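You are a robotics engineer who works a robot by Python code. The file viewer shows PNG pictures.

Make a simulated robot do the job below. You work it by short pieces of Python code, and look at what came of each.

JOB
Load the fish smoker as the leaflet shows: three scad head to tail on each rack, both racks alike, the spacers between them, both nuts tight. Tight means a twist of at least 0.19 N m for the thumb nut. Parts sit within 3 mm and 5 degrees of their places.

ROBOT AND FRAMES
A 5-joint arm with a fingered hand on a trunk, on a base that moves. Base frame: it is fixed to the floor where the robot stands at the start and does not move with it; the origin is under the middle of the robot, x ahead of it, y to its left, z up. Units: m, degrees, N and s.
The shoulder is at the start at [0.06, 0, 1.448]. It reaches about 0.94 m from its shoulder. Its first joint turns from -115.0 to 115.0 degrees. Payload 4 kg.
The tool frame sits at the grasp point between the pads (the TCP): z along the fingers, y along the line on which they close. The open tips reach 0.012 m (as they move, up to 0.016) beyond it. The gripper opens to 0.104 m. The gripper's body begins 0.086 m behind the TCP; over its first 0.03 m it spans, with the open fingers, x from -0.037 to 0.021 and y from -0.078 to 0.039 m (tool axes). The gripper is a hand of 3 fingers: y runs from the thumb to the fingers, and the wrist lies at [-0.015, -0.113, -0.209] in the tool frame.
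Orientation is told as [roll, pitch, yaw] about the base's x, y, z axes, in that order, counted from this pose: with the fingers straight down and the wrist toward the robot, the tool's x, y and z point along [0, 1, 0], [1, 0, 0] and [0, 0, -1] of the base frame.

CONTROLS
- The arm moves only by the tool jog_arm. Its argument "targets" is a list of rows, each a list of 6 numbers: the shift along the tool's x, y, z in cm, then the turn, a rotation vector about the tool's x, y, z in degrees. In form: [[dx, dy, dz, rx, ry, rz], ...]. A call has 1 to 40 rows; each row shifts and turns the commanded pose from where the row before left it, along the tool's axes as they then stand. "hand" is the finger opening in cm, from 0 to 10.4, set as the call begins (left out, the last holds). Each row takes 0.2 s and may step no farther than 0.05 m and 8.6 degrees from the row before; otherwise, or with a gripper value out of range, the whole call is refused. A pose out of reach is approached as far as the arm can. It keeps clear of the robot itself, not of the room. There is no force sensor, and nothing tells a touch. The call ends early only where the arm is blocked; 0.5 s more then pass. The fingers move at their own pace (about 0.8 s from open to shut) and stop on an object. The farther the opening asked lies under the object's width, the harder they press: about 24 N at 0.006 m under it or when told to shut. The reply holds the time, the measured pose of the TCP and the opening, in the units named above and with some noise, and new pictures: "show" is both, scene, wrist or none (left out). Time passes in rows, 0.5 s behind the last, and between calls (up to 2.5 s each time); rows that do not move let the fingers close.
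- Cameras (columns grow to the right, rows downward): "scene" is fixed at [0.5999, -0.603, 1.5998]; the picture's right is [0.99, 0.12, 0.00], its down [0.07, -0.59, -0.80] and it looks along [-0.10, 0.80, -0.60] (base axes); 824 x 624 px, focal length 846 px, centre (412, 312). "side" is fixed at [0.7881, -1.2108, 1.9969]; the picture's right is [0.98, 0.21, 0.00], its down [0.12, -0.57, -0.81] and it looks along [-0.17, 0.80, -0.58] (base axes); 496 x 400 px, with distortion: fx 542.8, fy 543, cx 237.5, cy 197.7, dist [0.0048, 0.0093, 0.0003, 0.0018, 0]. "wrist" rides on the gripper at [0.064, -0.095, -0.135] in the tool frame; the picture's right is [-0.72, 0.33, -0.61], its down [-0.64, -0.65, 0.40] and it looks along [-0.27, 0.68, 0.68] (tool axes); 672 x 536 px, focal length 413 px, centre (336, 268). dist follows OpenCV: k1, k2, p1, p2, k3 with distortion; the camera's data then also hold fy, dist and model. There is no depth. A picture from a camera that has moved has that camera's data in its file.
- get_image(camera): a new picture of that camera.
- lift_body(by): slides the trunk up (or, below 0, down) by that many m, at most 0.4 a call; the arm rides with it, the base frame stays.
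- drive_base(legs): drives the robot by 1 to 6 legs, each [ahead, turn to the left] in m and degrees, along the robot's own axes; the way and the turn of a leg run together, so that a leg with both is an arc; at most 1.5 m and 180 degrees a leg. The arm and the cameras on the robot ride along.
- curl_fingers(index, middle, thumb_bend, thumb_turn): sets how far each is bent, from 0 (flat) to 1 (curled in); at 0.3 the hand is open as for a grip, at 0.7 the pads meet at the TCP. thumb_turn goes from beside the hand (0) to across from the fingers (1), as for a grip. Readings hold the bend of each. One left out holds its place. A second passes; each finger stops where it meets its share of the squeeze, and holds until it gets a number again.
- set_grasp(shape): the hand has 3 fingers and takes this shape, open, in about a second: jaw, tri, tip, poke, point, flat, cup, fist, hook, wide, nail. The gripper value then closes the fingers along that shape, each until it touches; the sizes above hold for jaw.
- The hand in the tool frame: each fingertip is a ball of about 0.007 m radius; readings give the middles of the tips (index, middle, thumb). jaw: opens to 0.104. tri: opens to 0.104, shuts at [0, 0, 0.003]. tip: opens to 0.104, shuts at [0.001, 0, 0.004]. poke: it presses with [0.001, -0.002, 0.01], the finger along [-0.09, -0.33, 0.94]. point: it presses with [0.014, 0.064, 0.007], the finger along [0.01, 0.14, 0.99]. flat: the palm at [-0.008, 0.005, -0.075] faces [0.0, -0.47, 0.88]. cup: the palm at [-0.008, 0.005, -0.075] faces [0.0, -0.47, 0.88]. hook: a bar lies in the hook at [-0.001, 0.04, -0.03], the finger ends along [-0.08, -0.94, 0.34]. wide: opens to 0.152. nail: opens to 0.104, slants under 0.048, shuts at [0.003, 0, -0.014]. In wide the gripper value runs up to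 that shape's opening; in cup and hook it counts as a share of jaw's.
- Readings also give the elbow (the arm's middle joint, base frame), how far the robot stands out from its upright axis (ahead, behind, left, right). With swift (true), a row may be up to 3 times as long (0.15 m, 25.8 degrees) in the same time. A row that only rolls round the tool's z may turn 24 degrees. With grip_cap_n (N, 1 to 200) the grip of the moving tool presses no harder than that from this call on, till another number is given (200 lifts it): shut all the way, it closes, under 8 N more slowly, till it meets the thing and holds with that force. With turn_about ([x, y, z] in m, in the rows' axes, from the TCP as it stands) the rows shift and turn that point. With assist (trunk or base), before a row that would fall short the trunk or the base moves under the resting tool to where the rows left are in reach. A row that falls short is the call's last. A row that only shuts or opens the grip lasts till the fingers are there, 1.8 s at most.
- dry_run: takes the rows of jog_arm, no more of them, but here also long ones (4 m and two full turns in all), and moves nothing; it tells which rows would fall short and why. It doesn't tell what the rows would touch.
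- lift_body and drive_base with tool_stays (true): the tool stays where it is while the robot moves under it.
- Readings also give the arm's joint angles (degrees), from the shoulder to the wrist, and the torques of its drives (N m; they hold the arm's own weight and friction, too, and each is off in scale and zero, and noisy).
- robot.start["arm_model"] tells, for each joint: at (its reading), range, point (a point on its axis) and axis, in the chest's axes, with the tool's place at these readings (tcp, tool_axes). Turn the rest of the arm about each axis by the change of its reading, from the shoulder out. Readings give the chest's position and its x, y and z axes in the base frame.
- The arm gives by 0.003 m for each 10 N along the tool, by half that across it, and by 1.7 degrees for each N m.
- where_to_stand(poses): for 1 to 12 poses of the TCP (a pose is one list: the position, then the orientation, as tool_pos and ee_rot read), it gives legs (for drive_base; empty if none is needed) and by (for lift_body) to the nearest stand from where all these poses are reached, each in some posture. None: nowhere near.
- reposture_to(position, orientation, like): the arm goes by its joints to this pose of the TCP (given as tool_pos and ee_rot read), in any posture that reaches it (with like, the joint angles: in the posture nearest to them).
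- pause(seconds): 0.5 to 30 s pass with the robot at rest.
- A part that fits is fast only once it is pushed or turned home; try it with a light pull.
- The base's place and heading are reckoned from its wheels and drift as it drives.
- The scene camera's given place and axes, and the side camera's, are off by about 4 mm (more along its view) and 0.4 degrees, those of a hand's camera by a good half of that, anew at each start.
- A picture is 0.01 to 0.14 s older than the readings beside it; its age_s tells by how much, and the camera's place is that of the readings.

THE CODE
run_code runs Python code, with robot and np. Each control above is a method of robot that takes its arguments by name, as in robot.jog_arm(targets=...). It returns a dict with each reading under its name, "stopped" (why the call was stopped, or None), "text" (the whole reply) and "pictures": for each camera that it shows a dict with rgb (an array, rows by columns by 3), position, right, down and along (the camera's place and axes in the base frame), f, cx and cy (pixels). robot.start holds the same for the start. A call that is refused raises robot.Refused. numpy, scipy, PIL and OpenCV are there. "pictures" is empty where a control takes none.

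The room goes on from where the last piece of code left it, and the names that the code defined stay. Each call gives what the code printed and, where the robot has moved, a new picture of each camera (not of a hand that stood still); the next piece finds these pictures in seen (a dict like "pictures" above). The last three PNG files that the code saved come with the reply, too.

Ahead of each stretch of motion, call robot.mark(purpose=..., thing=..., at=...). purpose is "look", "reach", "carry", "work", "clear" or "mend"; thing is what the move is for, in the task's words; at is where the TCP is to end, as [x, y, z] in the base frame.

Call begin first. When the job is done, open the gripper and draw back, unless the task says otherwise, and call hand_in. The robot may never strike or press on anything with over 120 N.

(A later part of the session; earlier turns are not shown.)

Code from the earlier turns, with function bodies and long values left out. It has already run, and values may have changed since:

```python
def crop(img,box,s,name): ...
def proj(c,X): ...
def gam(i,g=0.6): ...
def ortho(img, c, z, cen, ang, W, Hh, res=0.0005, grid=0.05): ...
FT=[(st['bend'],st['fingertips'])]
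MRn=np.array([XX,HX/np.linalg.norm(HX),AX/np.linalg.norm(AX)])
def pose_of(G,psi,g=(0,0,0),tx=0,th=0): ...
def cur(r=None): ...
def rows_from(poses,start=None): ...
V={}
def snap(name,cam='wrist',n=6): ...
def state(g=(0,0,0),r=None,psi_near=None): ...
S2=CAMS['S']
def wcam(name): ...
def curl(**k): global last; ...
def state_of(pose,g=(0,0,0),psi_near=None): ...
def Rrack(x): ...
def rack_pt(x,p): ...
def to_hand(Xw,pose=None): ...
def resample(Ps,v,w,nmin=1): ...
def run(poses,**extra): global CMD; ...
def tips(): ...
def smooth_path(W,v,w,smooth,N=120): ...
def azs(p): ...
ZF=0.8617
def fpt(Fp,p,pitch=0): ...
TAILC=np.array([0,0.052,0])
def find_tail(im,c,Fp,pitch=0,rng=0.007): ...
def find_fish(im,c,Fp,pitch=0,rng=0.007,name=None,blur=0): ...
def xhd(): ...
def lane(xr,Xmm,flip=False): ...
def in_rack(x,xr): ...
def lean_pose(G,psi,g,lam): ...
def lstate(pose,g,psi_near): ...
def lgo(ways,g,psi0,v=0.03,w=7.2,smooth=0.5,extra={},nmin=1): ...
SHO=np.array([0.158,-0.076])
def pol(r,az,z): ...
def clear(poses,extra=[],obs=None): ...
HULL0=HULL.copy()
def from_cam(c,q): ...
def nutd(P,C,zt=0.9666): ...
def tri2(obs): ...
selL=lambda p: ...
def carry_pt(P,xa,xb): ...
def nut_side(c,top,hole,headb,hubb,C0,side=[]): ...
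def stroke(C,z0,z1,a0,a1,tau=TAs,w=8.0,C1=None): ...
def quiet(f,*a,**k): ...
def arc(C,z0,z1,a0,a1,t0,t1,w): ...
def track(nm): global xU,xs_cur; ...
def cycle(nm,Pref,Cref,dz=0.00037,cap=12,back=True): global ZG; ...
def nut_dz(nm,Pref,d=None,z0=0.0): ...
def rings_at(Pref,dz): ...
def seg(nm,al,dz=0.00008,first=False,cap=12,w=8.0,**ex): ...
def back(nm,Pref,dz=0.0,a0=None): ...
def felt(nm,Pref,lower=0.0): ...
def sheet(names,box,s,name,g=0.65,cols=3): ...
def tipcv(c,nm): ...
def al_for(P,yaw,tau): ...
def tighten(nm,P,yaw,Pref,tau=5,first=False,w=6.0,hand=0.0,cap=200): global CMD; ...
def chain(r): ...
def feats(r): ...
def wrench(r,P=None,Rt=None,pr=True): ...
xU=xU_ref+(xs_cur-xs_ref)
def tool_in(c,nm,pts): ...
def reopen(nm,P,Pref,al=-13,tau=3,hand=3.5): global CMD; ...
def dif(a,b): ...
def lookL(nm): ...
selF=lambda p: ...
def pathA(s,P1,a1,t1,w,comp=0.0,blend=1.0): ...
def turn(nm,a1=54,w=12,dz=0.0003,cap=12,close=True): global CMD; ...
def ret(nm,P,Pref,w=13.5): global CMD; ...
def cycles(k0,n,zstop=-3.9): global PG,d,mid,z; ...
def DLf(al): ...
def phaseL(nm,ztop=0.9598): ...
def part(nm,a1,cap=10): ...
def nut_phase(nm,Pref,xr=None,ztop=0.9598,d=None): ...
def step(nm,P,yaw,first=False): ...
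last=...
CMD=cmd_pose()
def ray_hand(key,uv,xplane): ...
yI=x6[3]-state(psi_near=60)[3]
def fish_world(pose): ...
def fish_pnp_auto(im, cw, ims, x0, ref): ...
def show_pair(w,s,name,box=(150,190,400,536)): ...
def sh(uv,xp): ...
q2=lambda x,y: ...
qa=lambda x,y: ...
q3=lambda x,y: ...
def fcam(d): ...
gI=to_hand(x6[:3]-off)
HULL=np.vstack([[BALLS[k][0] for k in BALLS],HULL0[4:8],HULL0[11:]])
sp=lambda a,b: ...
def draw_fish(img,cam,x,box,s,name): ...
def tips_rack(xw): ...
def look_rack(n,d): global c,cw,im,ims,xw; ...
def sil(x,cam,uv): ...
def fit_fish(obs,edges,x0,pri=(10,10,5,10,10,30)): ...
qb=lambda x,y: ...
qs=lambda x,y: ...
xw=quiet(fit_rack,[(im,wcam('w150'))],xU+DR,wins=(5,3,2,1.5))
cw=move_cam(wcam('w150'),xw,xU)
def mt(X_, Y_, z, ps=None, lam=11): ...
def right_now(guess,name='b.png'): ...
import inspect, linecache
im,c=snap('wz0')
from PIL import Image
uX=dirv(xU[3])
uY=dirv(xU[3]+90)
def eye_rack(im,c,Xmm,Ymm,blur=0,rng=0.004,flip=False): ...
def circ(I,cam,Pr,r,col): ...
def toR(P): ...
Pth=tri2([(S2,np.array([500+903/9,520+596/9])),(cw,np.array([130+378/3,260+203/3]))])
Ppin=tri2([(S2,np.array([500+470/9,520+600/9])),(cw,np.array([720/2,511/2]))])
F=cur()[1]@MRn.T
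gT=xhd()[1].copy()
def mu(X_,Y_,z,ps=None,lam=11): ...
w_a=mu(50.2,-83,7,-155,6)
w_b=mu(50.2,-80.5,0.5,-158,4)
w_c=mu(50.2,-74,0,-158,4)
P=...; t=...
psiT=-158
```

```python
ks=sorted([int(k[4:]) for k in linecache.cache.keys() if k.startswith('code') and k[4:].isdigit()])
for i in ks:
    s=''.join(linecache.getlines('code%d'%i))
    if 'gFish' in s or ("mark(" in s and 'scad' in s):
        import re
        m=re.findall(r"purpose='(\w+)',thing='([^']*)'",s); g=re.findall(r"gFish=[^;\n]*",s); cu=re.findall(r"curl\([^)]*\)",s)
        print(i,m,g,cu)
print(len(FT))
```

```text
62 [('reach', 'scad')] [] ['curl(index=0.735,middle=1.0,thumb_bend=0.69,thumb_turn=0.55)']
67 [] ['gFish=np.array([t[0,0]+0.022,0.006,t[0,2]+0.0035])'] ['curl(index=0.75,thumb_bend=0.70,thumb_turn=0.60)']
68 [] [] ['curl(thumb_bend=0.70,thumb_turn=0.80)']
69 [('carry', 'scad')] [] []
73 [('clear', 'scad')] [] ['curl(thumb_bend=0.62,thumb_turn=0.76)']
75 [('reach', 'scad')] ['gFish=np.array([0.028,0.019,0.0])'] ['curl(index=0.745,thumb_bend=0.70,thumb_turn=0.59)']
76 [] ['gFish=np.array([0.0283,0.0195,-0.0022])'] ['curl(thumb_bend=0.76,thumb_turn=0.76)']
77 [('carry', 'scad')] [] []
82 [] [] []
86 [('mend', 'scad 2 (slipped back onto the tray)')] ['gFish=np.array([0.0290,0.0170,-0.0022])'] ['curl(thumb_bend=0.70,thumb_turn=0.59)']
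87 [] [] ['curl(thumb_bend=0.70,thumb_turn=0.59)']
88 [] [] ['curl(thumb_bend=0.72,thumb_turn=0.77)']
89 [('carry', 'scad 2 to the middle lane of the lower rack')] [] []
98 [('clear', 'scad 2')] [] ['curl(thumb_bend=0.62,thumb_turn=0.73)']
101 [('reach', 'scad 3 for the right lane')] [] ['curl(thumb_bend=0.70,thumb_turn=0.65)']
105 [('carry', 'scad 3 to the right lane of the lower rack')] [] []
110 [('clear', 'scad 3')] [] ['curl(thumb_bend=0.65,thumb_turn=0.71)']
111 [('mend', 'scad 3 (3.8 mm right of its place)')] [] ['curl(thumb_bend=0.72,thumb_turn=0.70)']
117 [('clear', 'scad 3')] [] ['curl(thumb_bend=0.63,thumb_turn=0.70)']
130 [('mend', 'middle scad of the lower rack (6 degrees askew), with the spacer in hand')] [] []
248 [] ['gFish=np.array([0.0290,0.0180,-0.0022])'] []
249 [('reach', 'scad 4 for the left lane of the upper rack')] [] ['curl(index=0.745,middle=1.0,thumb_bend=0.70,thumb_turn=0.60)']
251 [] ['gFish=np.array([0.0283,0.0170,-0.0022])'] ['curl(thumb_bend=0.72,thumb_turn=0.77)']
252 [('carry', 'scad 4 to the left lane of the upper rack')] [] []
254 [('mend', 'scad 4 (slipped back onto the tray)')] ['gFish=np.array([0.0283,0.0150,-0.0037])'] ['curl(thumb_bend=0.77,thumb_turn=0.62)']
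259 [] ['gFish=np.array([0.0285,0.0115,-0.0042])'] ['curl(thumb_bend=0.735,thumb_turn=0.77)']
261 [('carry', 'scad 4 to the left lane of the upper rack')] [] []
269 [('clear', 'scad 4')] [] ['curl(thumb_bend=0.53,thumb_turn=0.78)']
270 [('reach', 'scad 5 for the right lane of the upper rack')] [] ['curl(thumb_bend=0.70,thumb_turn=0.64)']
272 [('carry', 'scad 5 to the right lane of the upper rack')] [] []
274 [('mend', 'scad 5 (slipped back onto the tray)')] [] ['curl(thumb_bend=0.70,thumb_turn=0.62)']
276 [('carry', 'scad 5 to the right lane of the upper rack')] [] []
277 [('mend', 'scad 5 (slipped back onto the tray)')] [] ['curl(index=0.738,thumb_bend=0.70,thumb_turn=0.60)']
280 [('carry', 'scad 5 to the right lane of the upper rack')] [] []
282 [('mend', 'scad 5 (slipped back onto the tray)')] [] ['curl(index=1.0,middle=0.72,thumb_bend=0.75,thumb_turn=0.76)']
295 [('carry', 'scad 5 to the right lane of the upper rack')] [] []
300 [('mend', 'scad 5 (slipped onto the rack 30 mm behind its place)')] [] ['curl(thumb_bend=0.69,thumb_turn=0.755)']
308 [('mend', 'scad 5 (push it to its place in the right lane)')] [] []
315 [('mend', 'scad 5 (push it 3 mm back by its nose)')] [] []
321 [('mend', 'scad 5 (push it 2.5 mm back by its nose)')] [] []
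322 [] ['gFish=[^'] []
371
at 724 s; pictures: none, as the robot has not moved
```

```python
for k in V:
    im_,c_,pose_,l_=V[k]
    if k.startswith('w'):
        try:
            n=int(re.findall(r'\d+',k)[0])
        except: continue
        if pose_[0][1]>0.3 or n in range(20,45) or n in range(112,130): print(k,round(l_['time_s']),pose_[0].round(4),np.round(l_['bend'],2).tolist(),(1000*np.array(l_['fingertips'])@MRn.T).round(1)[[0,2]].tolist(),round(state_of(pose_,np.zeros(3),0)[3],1) if False else lstate(pose_,np.zeros(3),0)[3:].round(1))
```

```text
0.3764 0.9403] [0.72, 1.0, 0.68, 0.98] [[6.7, 0.9, 1.6], [6.6, -10.7, -4.1]] [49.9 -0. ]
w27 88 [0.1758 0.3976 0.8929] [0.73, 1.0, 0.74, 0.65] [[4.5, 0.8, 1.1], [53.1, -1.2, -10.5]] [51.6  0.1]
w28 91 [0.1743 0.3964 0.8613] [0.75, 1.0, 0.75, 0.67] [[5.7, -2.3, -4.2], [51.4, -4.8, -10.6]] [51.6  0.1]
w29 94 [0.1719 0.3961 0.8593] [0.75, 1.0, 0.7, 0.79] [[5.1, -1.2, -5.4], [33.7, -19.5, -10.8]] [51.9  0.1]
w30 95 [0.1743 0.3954 0.8727] [0.75, 1.0, 0.7, 0.8] [[5.1, -0.3, -4.1], [33.1, -18.7, -10.6]] [52. -0.]
w31 101 [0.6737 0.008  0.9022] [0.74, 1.0, 0.7, 0.8] [[5.1, -0.3, -4.1], [33.1, -18.7, -10.6]] [30.3  0.2]
w32 102 [0.673  0.0117 0.8909] [0.75, 1.0, 0.7, 0.8] [[5.0, 0.4, -5.5], [32.7, -19.8, -10.6]] [29.4 -0.2]
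w33 103 [0.6732 0.0101 0.8911] [0.76, 1.0, 0.36, 0.76] [[4.7, -1.9, -7.7], [38.3, -26.0, -18.1]] [29.2 -0.2]
w34 111 [0.1403 0.4101 0.8937] [0.74, 1.0, 0.74, 0.68] [[5.4, -0.8, -2.2], [50.1, -2.9, -10.2]] [59.9  0.1]
w35 112 [0.1412 0.4096 0.8604] [0.74, 1.0, 0.73, 0.68] [[5.4, -0.8, -2.2], [49.7, -4.3, -11.0]] [60.5  0.1]
w36 114 [0.1414 0.4095 0.8598] [0.74, 1.0, 0.73, 0.76] [[5.4, -0.8, -2.2], [39.6, -5.0, -6.2]] [60.3 -0. ]
w37 115 [0.1396 0.4082 0.8756] [0.74, 1.0, 0.73, 0.77] [[5.3, 0.4, -1.3], [38.1, -4.3, -5.5]] [60.3 -0. ]
w38 117 [0.1397 0.4083 0.8755] [0.74, 1.0, 0.73, 0.77] [[5.3, 0.4, -1.3], [38.1, -4.3, -5.5]] [60.4  0. ]
w39 118 [0.1397 0.4083 0.8755] [0.74, 1.0, 0.78, 0.81] [[5.1, 0.8, -2.7], [31.5, 3.5, -1.8]] [60.4  0. ]
w40 121 [0.1448 0.411  0.8762] [0.74, 1.0, 0.73, 0.68] [[5.1, 0.8, -2.7], [50.2, -1.7, -10.7]] [61.4  0. ]
w41 122 [0.1452 0.4106 0.8595] [0.74, 1.0, 0.74, 0.68] [[5.1, 0.8, -2.7], [50.2, -1.7, -10.7]] [61.4  0. ]
w42 124 [0.1449 0.4102 0.8607] [0.73, 1.0, 0.7, 0.79] [[5.2, 1.0, -1.3], [36.4, -12.8, -9.8]] [61.3 -0. ]
w43 125 [0.1483 0.409  0.8793] [0.73, 1.0, 0.7, 0.79] [[5.0, 0.5, 1.5], [35.1, -11.4, -8.2]] [57.6 -0. ]
w44 132 [0.6942 0.0315 0.9054] [0.73, 1.0, 0.7, 0.79] [[5.0, 0.5, 1.5], [35.1, -11.4, -8.2]] [-152.7    9.1]
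w47 144 [0.0322 0.48   0.8958] [0.73, 1.0, 0.71, 0.71] [[4.7, 0.1, -1.2], [42.8, -6.0, -8.3]] [-127.     0.2]
w48 145 [0.0226 0.4738 0.8596] [0.74, 1.0, 0.72, 0.73] [[4.7, 0.1, -1.2], [44.5, -2.6, -8.6]] [-127.     0.2]
w49 146 [0.0217 0.4741 0.8607] [0.73, 1.0, 0.72, 0.78] [[5.2, 1.2, -0.6], [37.7, -4.8, -6.4]] [-127.     0.2]
w50 147 [0.0223 0.4733 0.8815] [0.72, 1.0, 0.71, 0.78] [[4.7, 2.2, 1.5], [36.5, -2.1, -5.6]] [-129.     0.2]
w75 205 [0.3529 0.4485 0.8952] [0.57, 0.93, 0.58, 1.0] [[-0.3, 16.0, 17.0], [0.4, -20.8, -12.4]] [ 67.9 -21.1]
w78 214 [0.4507 0.323  0.8836] [0.56, 0.93, 0.58, 1.0] [[0.2, 17.6, 18.2], [-0.4, -22.0, -13.0]] [  2.9 -37.6]
w79 217 [0.4512 0.3236 0.8647] [0.63, 0.96, 0.63, 1.0] [[0.2, 9.2, 12.3], [1.3, -15.1, -8.2]] [  5.3 -36.7]
w80 218 [0.4531 0.3227 0.8862] [0.64, 1.0, 0.63, 1.0] [[0.4, 9.1, 11.6], [-1.2, -15.8, -7.6]] [  5.3 -36.8]
wt20 443 [ 0.749  -0.0549  0.9969] [0.31, 0.92, 0.35, 0.98] [[1.2, 44.9, 36.7], [0.1, -47.5, -33.0]] [-30.  -39.6]
wL20 603 [0.6274 0.0488 0.9596] [0.63, 0.64, 0.62, 1.0] [[8.1, 10.6, 12.6], [-1.1, -15.1, -8.0]] [  9.4 -34.1]
wL21 605 [0.6273 0.0473 0.96  ] [0.63, 0.64, 0.62, 1.0] [[8.1, 10.6, 12.6], [-1.5, -15.8, -8.6]] [-19.3 -37.8]
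wL22 608 [0.6279 0.0487 0.9589] [0.57, 0.57, 0.56, 1.0] [[8.5, 17.2, 17.7], [-0.3, -22.3, -13.1]] [ 39.1 -36.6]
wL23 610 [0.6282 0.0488 0.9577] [0.64, 0.64, 0.62, 1.0] [[8.2, 9.2, 12.6], [-4.3, -15.8, -8.6]] [  9.6 -34.2]
wL24 612 [0.6275 0.0482 0.9584] [0.63, 0.64, 0.62, 1.0] [[8.0, 10.1, 12.9], [-1.4, -16.2, -8.4]] [-19.3 -38. ]
wL25 615 [0.6283 0.0495 0.959 ] [0.56, 0.56, 0.56, 1.0] [[9.0, 16.5, 18.0], [0.4, -23.3, -13.1]] [ 39.4 -36.4]
wL26 618 [0.6284 0.0489 0.9592] [0.64, 0.64, 0.62, 1.0] [[9.5, 8.8, 11.4], [-3.1, -16.5, -8.5]] [  2.5 -34.6]
wL27 620 [0.6287 0.0495 0.9589] [0.63, 0.64, 0.62, 1.0] [[9.3, 8.9, 13.3], [-0.5, -16.6, -8.5]] [-19.2 -38. ]
wL28 621 [0.6284 0.0491 0.9587] [0.63, 0.64, 0.62, 1.0] [[10.2, 9.1, 12.9], [-0.1, -16.6, -7.9]] [-19.2 -38. ]
wL29 623 [0.6144 0.064  1.0081] [0.55, 0.56, 0.55, 1.0] [[8.3, 18.1, 18.9], [-0.3, -23.4, -13.9]] [ -7.3 -28.6]
w112 629 [0.0427 0.4818 0.8968] [0.74, 1.0, 0.75, 0.69] [[5.0, -0.1, -3.1], [47.8, -4.2, -10.8]] [50.3 -0. ]
w113 631 [0.0378 0.4824 0.8598] [0.74, 1.0, 0.75, 0.67] [[5.0, -0.1, -3.1], [51.1, -6.2, -12.2]] [50.6 -0. ]
w114 632 [0.0381 0.4841 0.8616] [0.73, 1.0, 0.7, 0.8] [[5.8, -0.1, -1.1], [33.9, -16.0, -9.4]] [50.7 -0. ]
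w115 633 [0.0399 0.4818 0.8822] [0.75, 1.0, 0.7, 0.79] [[6.1, -2.1, -5.5], [32.0, -2.7, -2.2]] [47.5 -0.2]
w116 635 [0.0554 0.4859 0.8802] [0.75, 1.0, 0.81, 0.78] [[6.1, -2.1, -5.5], [37.2, 7.8, -3.0]] [62.1 -0.2]
w117 640 [0.0534 0.4901 0.8581] [0.75, 1.0, 0.74, 0.67] [[6.1, -2.1, -5.5], [50.8, -5.3, -12.5]] [62.1 -0.2]
w118 641 [0.0539 0.4924 0.8587] [0.74, 1.0, 0.7, 0.8] [[6.6, -1.7, -2.8], [32.9, -22.2, -13.5]] [62.  -0.2]
w119 642 [0.0556 0.4869 0.8804] [0.74, 1.0, 0.7, 0.82] [[5.8, -0.5, -2.5], [30.7, -22.6, -13.3]] [59.2 -0.1]
w120 649 [ 0.6643 -0.0074  0.9495] [0.74, 1.0, 0.7, 0.82] [[5.8, -0.5, -2.5], [30.7, -22.6, -13.3]] [3.5 0.1]
w121 650 [ 0.664  -0.0065  0.9382] [0.75, 1.0, 0.7, 0.82] [[5.5, -2.0, -5.5], [30.7, -22.6, -13.3]] [ 3. -0.]
w122 651 [ 0.6646 -0.0032  0.9369] [0.75, 1.0, 0.7, 0.82] [[5.5, -2.0, -5.5], [30.0, -21.9, -12.1]] [ 7.  -0.1]
w123 653 [ 0.6668 -0.0041  0.9381] [0.75, 1.0, 0.53, 0.81] [[5.0, -2.5, -5.0], [31.4, -30.1, -21.3]] [ 9.6 -0.1]
w124 660 [0.0584 0.4587 0.8941] [0.75, 1.0, 0.71, 0.71] [[5.0, -2.5, -5.0], [44.2, -6.7, -8.6]] [-124.5    0.2]
w125 661 [0.0551 0.4614 0.8595] [0.75, 1.0, 0.73, 0.72] [[5.0, -2.5, -5.0], [44.9, -4.0, -9.9]] [-123.4    0.3]
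w126 663 [0.0539 0.4588 0.8593] [0.75, 1.0, 0.69, 0.78] [[5.8, -2.1, -5.5], [37.3, -17.1, -12.4]] [-123.4    0.3]
w127 664 [0.057  0.4601 0.8819] [0.75, 1.0, 0.7, 0.8] [[5.8, -2.1, -5.5], [32.0, -15.3, -9.1]] [-126.4   -0.2]
w128 666 [0.0531 0.461  0.8812] [0.75, 1.0, 0.74, 0.7] [[5.8, -2.1, -5.5], [44.9, -4.8, -8.6]] [-106.3   -0.1]
w129 667 [0.0524 0.4615 0.8554] [0.75, 1.0, 0.75, 0.69] [[5.0, -2.1, -5.7], [49.5, -6.3, -11.6]] [-106.3   -0.2]
w130 668 [0.0525 0.4612 0.8555] [0.75, 1.0, 0.7, 0.76] [[5.0, -2.1, -5.7], [38.2, -19.0, -13.0]] [-106.3    0. ]
w131 670 [0.0521 0.4612 0.8787] [0.75, 1.0, 0.78, 0.79] [[6.1, -2.3, -5.7], [33.6, 3.3, -2.5]] [-110.2    0. ]
w132 672 [0.0458 0.4714 0.8781] [0.73, 1.0, 0.71, 0.67] [[7.1, -0.3, 0.2], [46.9, -4.2, -8.9]] [-111.1    0. ]
w133 673 [0.0452 0.4724 0.8595] [0.73, 1.0, 0.74, 0.68] [[4.5, 0.8, -1.9], [49.9, -4.1, -10.6]] [-111.1    0. ]
w134 674 [0.0453 0.4728 0.8596] [0.73, 1.0, 0.77, 0.7] [[5.4, 0.0, -1.7], [46.0, -2.8, -8.6]] [-111.1   -0.2]
w135 675 [0.0468 0.4716 0.8773] [0.73, 1.0, 0.8, 0.71] [[5.6, -0.3, 0.4], [43.1, 0.8, -6.7]] [-111.    0.]
w136 678 [0.0526 0.4516 0.8863] [0.84, 0.82, 0.79, 0.87] [[4.2, -0.6, -27.8], [28.9, 1.1, -2.9]] [-107.5   -0.1]
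w137 681 [0.0525 0.4516 0.8863] [0.96, 0.72, 0.7, 0.81] [[4.2, 21.9, -48.4], [31.2, -6.2, -5.2]] [-107.5   -0.1]
w138 684 [0.0561 0.4622 0.8615] [1.0, 0.74, 0.76, 0.75] [[6.0, 31.4, -49.5], [36.2, -0.6, -6.6]] [-107.1    6.6]
w139 685 [0.055  0.4626 0.8624] [1.0, 0.75, 0.38, 0.84] [[6.0, 31.4, -49.5], [24.2, -6.6, -6.4]] [-107.1    6.6]
w140 686 [0.0604 0.4716 0.8631] [1.0, 0.74, 0.38, 0.84] [[6.0, 31.4, -49.5], [22.8, -6.6, -5.9]] [-107.2    6.5]
w141 687 [0.0609 0.4707 0.8632] [1.0, 0.74, 0.38, 0.79] [[6.0, 31.4, -49.5], [30.8, -8.8, -9.1]] [-107.2    6.5]
w142 688 [0.0594 0.4714 0.8584] [1.0, 0.76, 0.38, 0.79] [[6.0, 31.4, -49.5], [30.8, -8.8, -9.1]] [-104.9    3.2]
w143 690 [0.0604 0.4701 0.8592] [1.0, 0.76, 0.38, 0.79] [[6.0, 31.4, -49.5], [30.8, -8.8, -9.1]] [-104.8   13.1]
w144 690 [0.0609 0.4712 0.8594] [1.0, 0.75, 0.38, 0.79] [[6.0, 31.4, -49.5], [30.8, -8.8, -9.1]] [-104.8   12.9]
w145 693 [0.061  0.4708 0.8604] [1.0, 0.74, 0.39, 0.84] [[6.0, 31.4, -49.5], [23.8, -8.4, -7.7]] [-104.8   19.8]
w146 694 [0.0585 0.4707 0.8757] [1.0, 0.72, 0.65, 0.9] [[6.0, 31.4, -49.5], [22.2, -6.6, -5.6]] [-105.    20.1]
at 724 s; pictures: none, as the robot has not moved
```

```python
ims,_=snap('s157','scene',12)
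F6s=find_fish(ims,S2,(np.array([-0.005,0.540,ZF]),54),blur=2.5,rng=0.006)
oo,g_=ortho(ims,S2,0.860,F6s[0][:2],F6s[1]-90,0.16,0.20,res=0.0002); Image.fromarray(gam(oo,.7)).save('a.png')
for k in ('w112','w115','w119','w124','w128','w132','w136','w146'):
    try:
        print(k,end=' '); Fk=find_fish(V[k][0],wcam(k),F6s,rng=0.008)
    except Exception as e: print(e)
oo,g_=ortho(V['w119'][0],wcam('w119'),0.861,F6s[0][:2],F6s[1]-90,0.16,0.20,res=0.0002); Image.fromarray(gam(oo,.7)).save('b.png')
print(last["joints allow a turn about the tool's z of"], robot.start['arm_model'][-1] if isinstance(robot.start['arm_model'],list) else robot.start['arm_model'])
print(gI*1000,yI)
TM,yM=lane(xU,0,True); print(TM,yM)
for y_,g_i in ((24,(0.024,0.004,-0.003)),(35,(0.027,0.002,-0.003)),(45,tuple(gI))):
    for lam in (0,9):
        P=lean_pose(TM,yM-360-y_,np.array(g_i),lam); w=P[0]+P[1]@np.array([-0.0151,-0.1135,-0.2092]); print(y_,lam,'az',round(azs(w),1),'q7',round(azs(w)-(yM-360-y_),1))
```

```text
fish [-0.0098  0.5369  0.8617] 59.29 scores 0.63 0.65 len 103.3 of 105.9
w112 fish [-0.0032  0.5391  0.8617] 52.46 scores 0.72 0.89 len 105.0 of 105.9
w115 fish [-0.005   0.54    0.8617] 54.42 scores 0.71 0.89 len 105.5 of 105.9
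w119 fish [-0.0096  0.538   0.8617] 61.44 scores 0.7 0.89 len 105.5 of 105.9
w124 fish [-0.0139  0.545   0.8617] 62.71 scores 0.32 0.0 len 106.1 of 105.9
w128 fish [-0.0132  0.5445  0.8617] 63.68 scores 0.3 0.0 len 106.2 of 105.9
w132 fish [-0.0129  0.5445  0.8617] 63.96 scores 0.3 0.0 len 106.1 of 105.9
w136 fish [-0.013   0.5439  0.8617] 64.1 scores 0.29 0.0 len 106.5 of 105.9
w146 fish [-0.0134  0.542   0.8617] 64.59 scores 0.32 0.0 len 110.7 of 105.9
[0.0, 0.0] {'at': [33.78, 67.4, 0.0, 146.47, 0.0, -70.87, 0.5], 'range': [[-112.0, 112.0], [-18.0, 155.0], [0.0, 0.0], [2.0, 147.0], [0.0, 0.0], [-115.0, 115.0], [-172.0, 172.0]], 'point': [[0.06, 0.0, -0.0999], [0.06, 0.0, 0.0001], [0.1381, -0.0523, 0.0392], [0.3323, -0.1822, 0.096], [0.3055, -0.1643, -0.0191], [0.1938, -0.0895, -0.2193], [0.2288, -0.113, -0.2752]], 'axis': [[0.0, 0.0, -1.0], [0.556, 0.8312, 0.0], [0.0, 0.0, 0.0], [0.556, 0.8312, 0.0], [0.0, 0.0, 0.0], [0.556, 0.8312, 0.0], [0.5003, -0.3346, -0.7986]], 'slides': [False, False, False, False, False, False, False], 'tcp': [0.2968, -0.1399, -0.4284], 'tool_axes': [[0.5617, 0.8273, 0.0053], [0.8273, -0.5617, 0.0], [0.003, 0.0044, -1.0]]}
[ -0.3772 -16.7608  -6.4682] 45.77490179566697
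[ 0.6971 -0.0072  0.9375] 229.64698098898543
24 0 az 10.5 q7 164.8
24 9 az 10.5 q7 164.8
35 0 az 11.6 q7 177.0
35 9 az 11.6 q7 177.0
45 0 az 9.4 q7 184.7
45 9 az 9.4 q7 184.7
at 724 s; pictures: a.png, b.png
```

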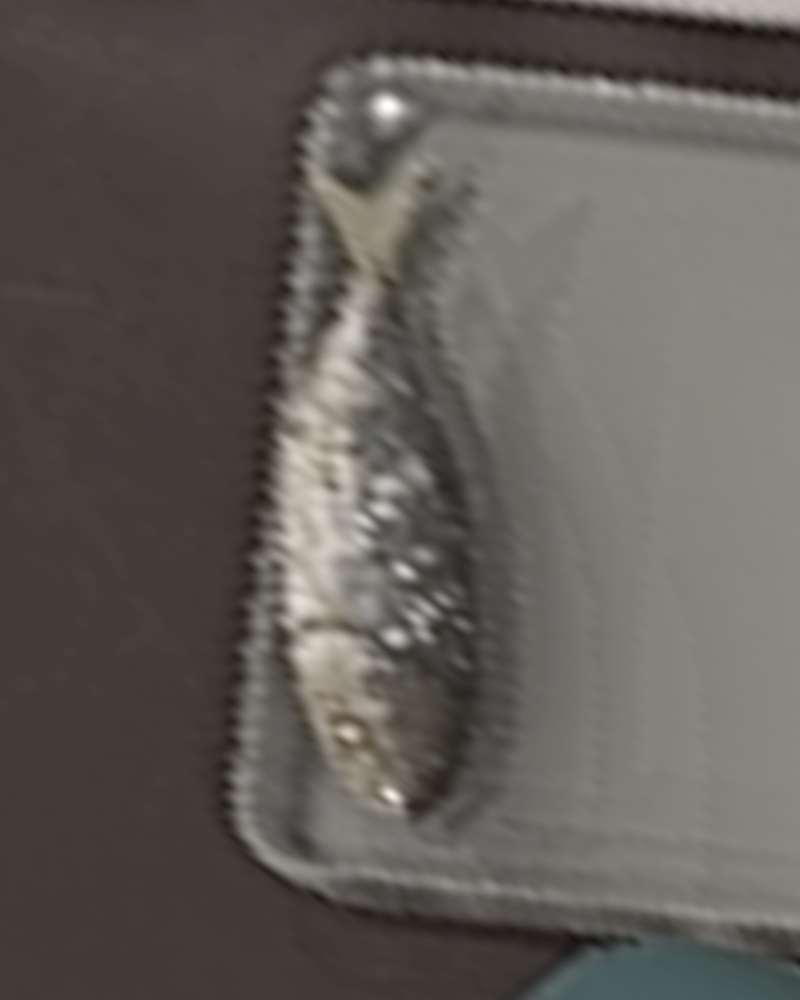

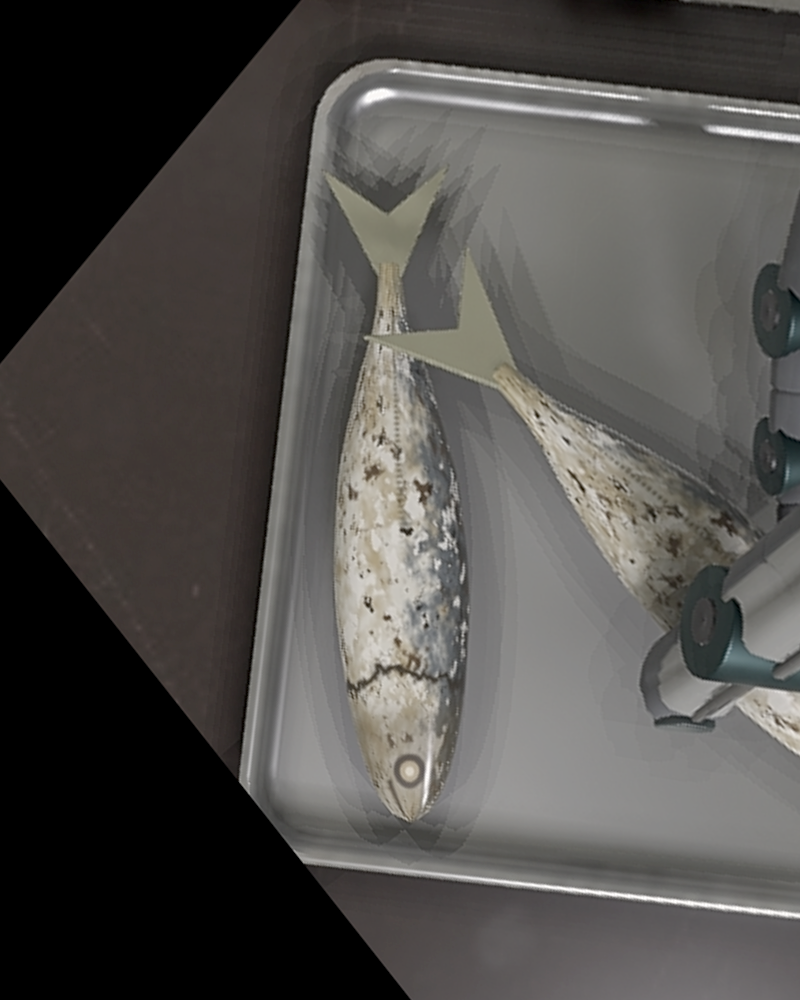

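```python
s=lstate(CMD,gT,psiT); a=s.copy(); a[:3]+=0.0009*uY
lgo([a],gT,psiT,v=0.001)
robot.mark(purpose='clear',thing='scad 5',at=[float(v) for v in CMD[0]-0.02*uY+[0,0,0.06]])
b=a.copy(); b[:3]+=-0.008*uY+[0,0,0.004]; c_=a.copy(); c_[:3]+=-0.02*uY+[0,0,0.03]; c_[3]+=6; d=a.copy(); d[:3]+=-0.03*uY-0.03*uX+[0,0,0.065]; d[3]+=22; d[4]=3
lgo([b,c_,d],gT,psiT,v=0.02,extra=dict(grip_cap_n=200)); psiT=d[3]
HULL=HULL0.copy()
F6=(np.array([-0.0096,0.538,ZF]),61.0); YI0=12; psi6=F6[1]-YI0
it=np.array([0.005,-0.001]); ul=np.array([np.cos(np.radians(YI0)),-np.sin(np.radians(YI0))]); ut=np.array([np.sin(np.radians(YI0)),np.cos(np.radians(YI0))])
gFish=np.r_[it+0.0245*ul+0.0145*ut,-0.0042]; print(gFish)
P6=pose_of(F6[0],psi6,gFish)[0]; s=lstate(CMD,(0,0,0),psiT); print(s,P6,azs(P6),np.linalg.norm(P6[:2]-SHO[:2]),azs(s[:3]),np.linalg.norm(s[:2]-SHO[:2]))
dp=psi6-s[3]
ways=[pol(0.485,20,1.025)+[s[3]+dp*0.24,2],pol(0.50,48,1.015)+[s[3]+dp*0.5,1],pol(0.55,80,0.975)+[s[3]+dp*0.8,0],pol(0.60,98,0.93)+[psi6-3,0],[P6[0],P6[1],P6[2]+0.035,psi6,0]]
D=smooth_path([s]+ways,0.05,11,0.8,N=200); poses=resample([lean_pose(a[:3],a[3],(0,0,0),a[4]) for a in D],0.05,11,1); print(len(poses),clear(poses),clear(poses[-1:]))
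print(robot.dry_run(targets=rows_from(poses,CMD))['text'][:300])
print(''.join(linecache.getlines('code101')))
```

```text
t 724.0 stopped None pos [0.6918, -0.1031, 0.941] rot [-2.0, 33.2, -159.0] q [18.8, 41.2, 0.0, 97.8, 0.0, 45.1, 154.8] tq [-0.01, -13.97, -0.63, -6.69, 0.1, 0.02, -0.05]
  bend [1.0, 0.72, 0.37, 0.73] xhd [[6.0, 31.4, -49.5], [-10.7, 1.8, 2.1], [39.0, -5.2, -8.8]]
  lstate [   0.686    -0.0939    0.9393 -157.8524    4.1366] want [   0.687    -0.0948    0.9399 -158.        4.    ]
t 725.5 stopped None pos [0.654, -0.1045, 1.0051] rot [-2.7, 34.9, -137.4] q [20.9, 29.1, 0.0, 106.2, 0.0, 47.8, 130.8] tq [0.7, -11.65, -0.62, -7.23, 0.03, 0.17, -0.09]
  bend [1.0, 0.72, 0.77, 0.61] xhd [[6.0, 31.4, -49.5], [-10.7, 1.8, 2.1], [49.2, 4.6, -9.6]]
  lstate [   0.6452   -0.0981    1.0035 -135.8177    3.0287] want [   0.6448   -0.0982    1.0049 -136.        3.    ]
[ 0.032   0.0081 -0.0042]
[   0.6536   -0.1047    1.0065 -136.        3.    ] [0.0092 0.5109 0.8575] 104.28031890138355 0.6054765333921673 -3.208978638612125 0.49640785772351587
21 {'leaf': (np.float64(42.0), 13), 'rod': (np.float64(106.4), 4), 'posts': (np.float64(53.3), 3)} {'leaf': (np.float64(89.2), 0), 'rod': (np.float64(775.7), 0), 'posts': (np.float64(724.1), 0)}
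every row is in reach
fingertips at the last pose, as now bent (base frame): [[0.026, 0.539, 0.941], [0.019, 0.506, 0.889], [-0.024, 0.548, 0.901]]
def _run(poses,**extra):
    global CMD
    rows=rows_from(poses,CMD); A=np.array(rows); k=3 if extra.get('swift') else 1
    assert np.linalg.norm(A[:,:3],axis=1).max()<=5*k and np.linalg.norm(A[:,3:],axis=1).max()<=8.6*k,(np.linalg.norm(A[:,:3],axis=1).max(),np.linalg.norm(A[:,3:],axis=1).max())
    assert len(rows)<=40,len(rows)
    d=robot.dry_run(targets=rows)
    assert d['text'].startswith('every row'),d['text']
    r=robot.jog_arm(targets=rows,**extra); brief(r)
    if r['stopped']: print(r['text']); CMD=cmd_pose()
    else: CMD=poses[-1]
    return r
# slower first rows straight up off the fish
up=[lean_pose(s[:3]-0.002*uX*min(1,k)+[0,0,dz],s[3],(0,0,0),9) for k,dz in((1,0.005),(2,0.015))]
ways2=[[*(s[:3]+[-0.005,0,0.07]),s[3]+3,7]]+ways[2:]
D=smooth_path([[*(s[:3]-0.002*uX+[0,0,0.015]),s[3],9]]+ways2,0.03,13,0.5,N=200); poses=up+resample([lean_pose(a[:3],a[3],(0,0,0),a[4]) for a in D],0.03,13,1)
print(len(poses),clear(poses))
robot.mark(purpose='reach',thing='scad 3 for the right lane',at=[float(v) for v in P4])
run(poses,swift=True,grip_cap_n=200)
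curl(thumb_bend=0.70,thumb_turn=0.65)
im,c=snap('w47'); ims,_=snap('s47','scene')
at 725 s; pictures: scene, wrist, side
```

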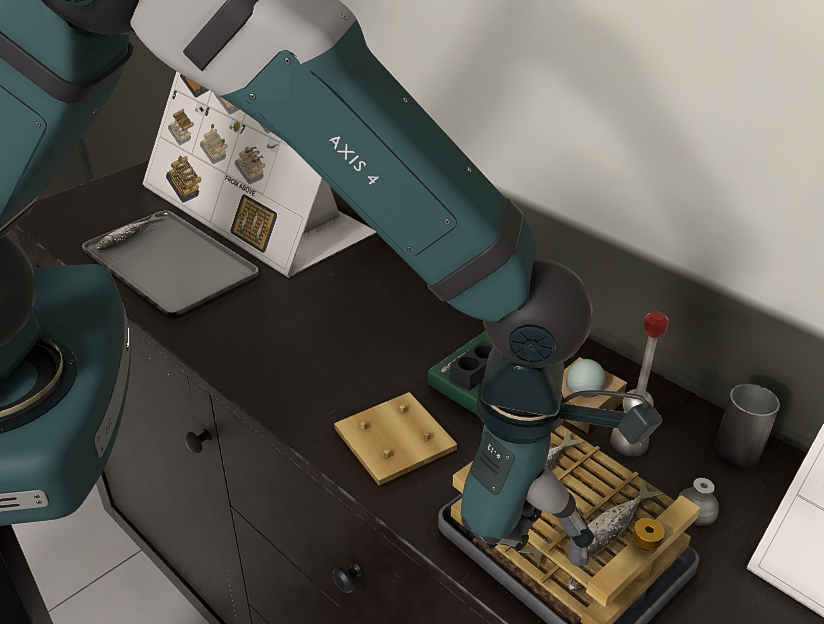

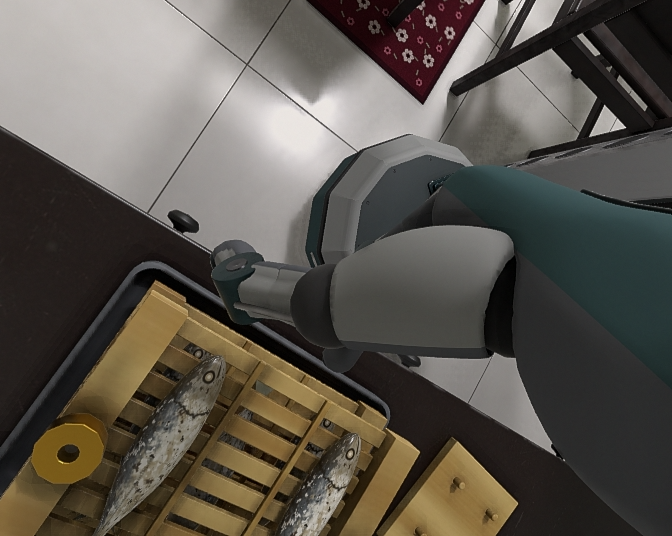

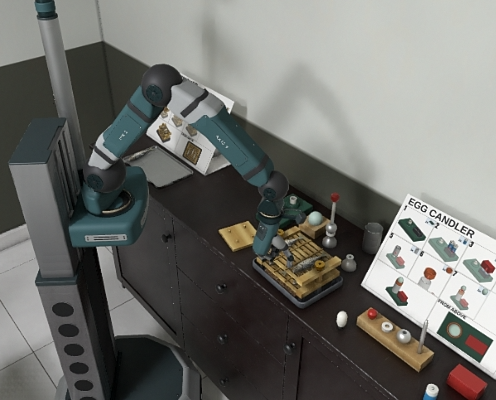

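```python
print(track('158t'))
look_rack('158',np.r_[-0.006,0.0005,0,0,0,0])
print('right eye',eye_rack(im,cw,49,-1),'left eye',eye_rack(im,cw,-50,-1))
Fg=(rack_pt(xU,(49,-1,-2.5)),xU[3]+90); t_,s_=find_tail(ims,S2,Fg,0,0.004); print('tail by scene',((t_-fpt((rack_pt(xU,(0,0,-2.5)),Fg[1]),TAILC))@Rrack(xU)*1000).round(1),s_)
ways=[pol(0.48,20,1.025)+[s[3]+dp*0.24,2],pol(0.48,48,1.015)+[s[3]+dp*0.5,1],pol(0.52,80,0.975)+[s[3]+dp*0.8,0],pol(0.585,99,0.93)+[psi6-3,0],[P6[0],P6[1],P6[2]+0.035,psi6,0]]
D=smooth_path([s]+ways,0.05,11,0.8,N=200); poses=resample([lean_pose(a[:3],a[3],(0,0,0),a[4]) for a in D],0.05,11,1); print(len(poses),clear(poses))
```

```text
[-1.7  -8.99 -4.08]
 diff [-5.12 -0.57  0.2   0.04 -0.69  0.24]
 tips [[40.2, -128.0, 115.5], [23.6, -98.9, 63.6], [83.5, -107.0, 72.4]]
right eye (array([49.1, -0.4]), 0.75) left eye (array([-51.1,  -0.2]), 0.74)
tail by scene [49.7 -0.6 -0. ] 0.8991680145263672
21 {'leaf': (np.float64(64.5), 13), 'rod': (np.float64(113.5), 4), 'posts': (np.float64(52.6), 3)}
at 725 s; pictures: a.png
```

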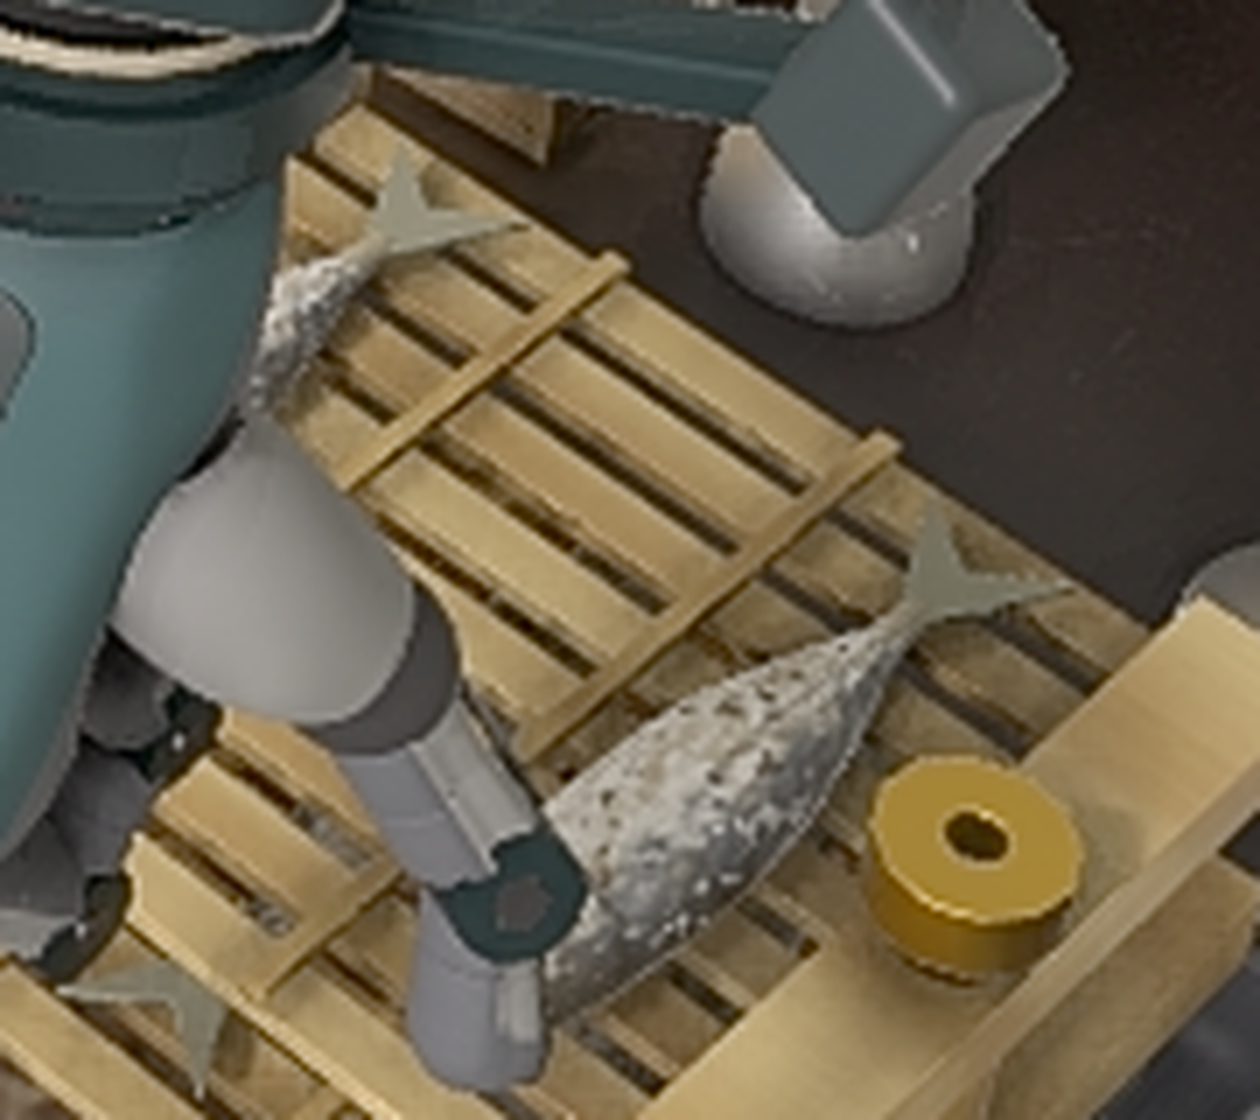

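```python
robot.mark(purpose='reach',thing='scad 6 for the middle lane of the upper rack',at=[float(v) for v in P6])
curl(index=0.745,middle=1.0,thumb_bend=0.70,thumb_turn=0.60)
run(poses,swift=True,grip_cap_n=200)
im,c=snap('w159'); c=wcam('w159'); ims,_=snap('s159','scene',10)
F6w=find_fish(im,c,F6,rng=0.007,name='b.png'); print((to_hand(F6w[0])*1000).round(1),F6w[1]-state(psi_near=50)[3],((F6w[0]-F6[0])*1000).round(1))
oo,g_=ortho(im,c,0.862,F6w[0][:2],F6w[1]-90,0.16,0.20,res=0.0002); Image.fromarray(gam(oo,.7)).save('c.png')
print(track('159t'))
for X_ in (-50,50):
    Fz=quiet(find_fish,ims,S2,(rack_pt(xU,(X_,0,-2.5)),xU[3]+90),blur=2,rng=0.004); print(in_rack(np.r_[Fz[0],Fz[1],0,0],xU))
crop(gam(ims,.7),(440,395,710,624),5,'a.png')
```

```text
curl {'index': 0.745, 'middle': 1.0, 'thumb_bend': 0.7, 'thumb_turn': 0.6} 
 726.8 [0.92, 0.86, 0.77, 0.65] [[5.1, 15.5, -42.2], [-10.3, -1.4, -34.9], [46.0, 3.6, -8.2]] 0.0394 None
t 731.5 stopped None pos [0.0113, 0.5094, 0.8922] rot [-0.4, 37.2, 48.9] q [-85.0, 61.0, 0.0, 68.0, 0.0, 51.4, 51.6] tq [0.66, -16.79, -0.6, -7.52, 0.05, -0.11, -0.07]
  bend [0.74, 1.0, 0.75, 0.69] xhd [[5.2, -0.7, -2.0], [-10.6, 29.2, -49.7], [49.0, -2.2, -9.0]]
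fish [-0.0141  0.5376  0.8617] 58.46 scores 0.26 0.86 len 109.9 of 105.9
[37.9  4.8 30.3] 9.321563172215576 [-4.5 -0.4  0. ]
[-1.7  -9.   -4.07]
(array([-50.2,  -0.7,   0. ]), np.float64(-0.8), array([0., 0.]))
(array([49.3, -0.6,  0. ]), np.float64(-0.5), array([0., 0.]))
at 731 s; pictures: scene, wrist, side, b.png, c.png, a.png
```

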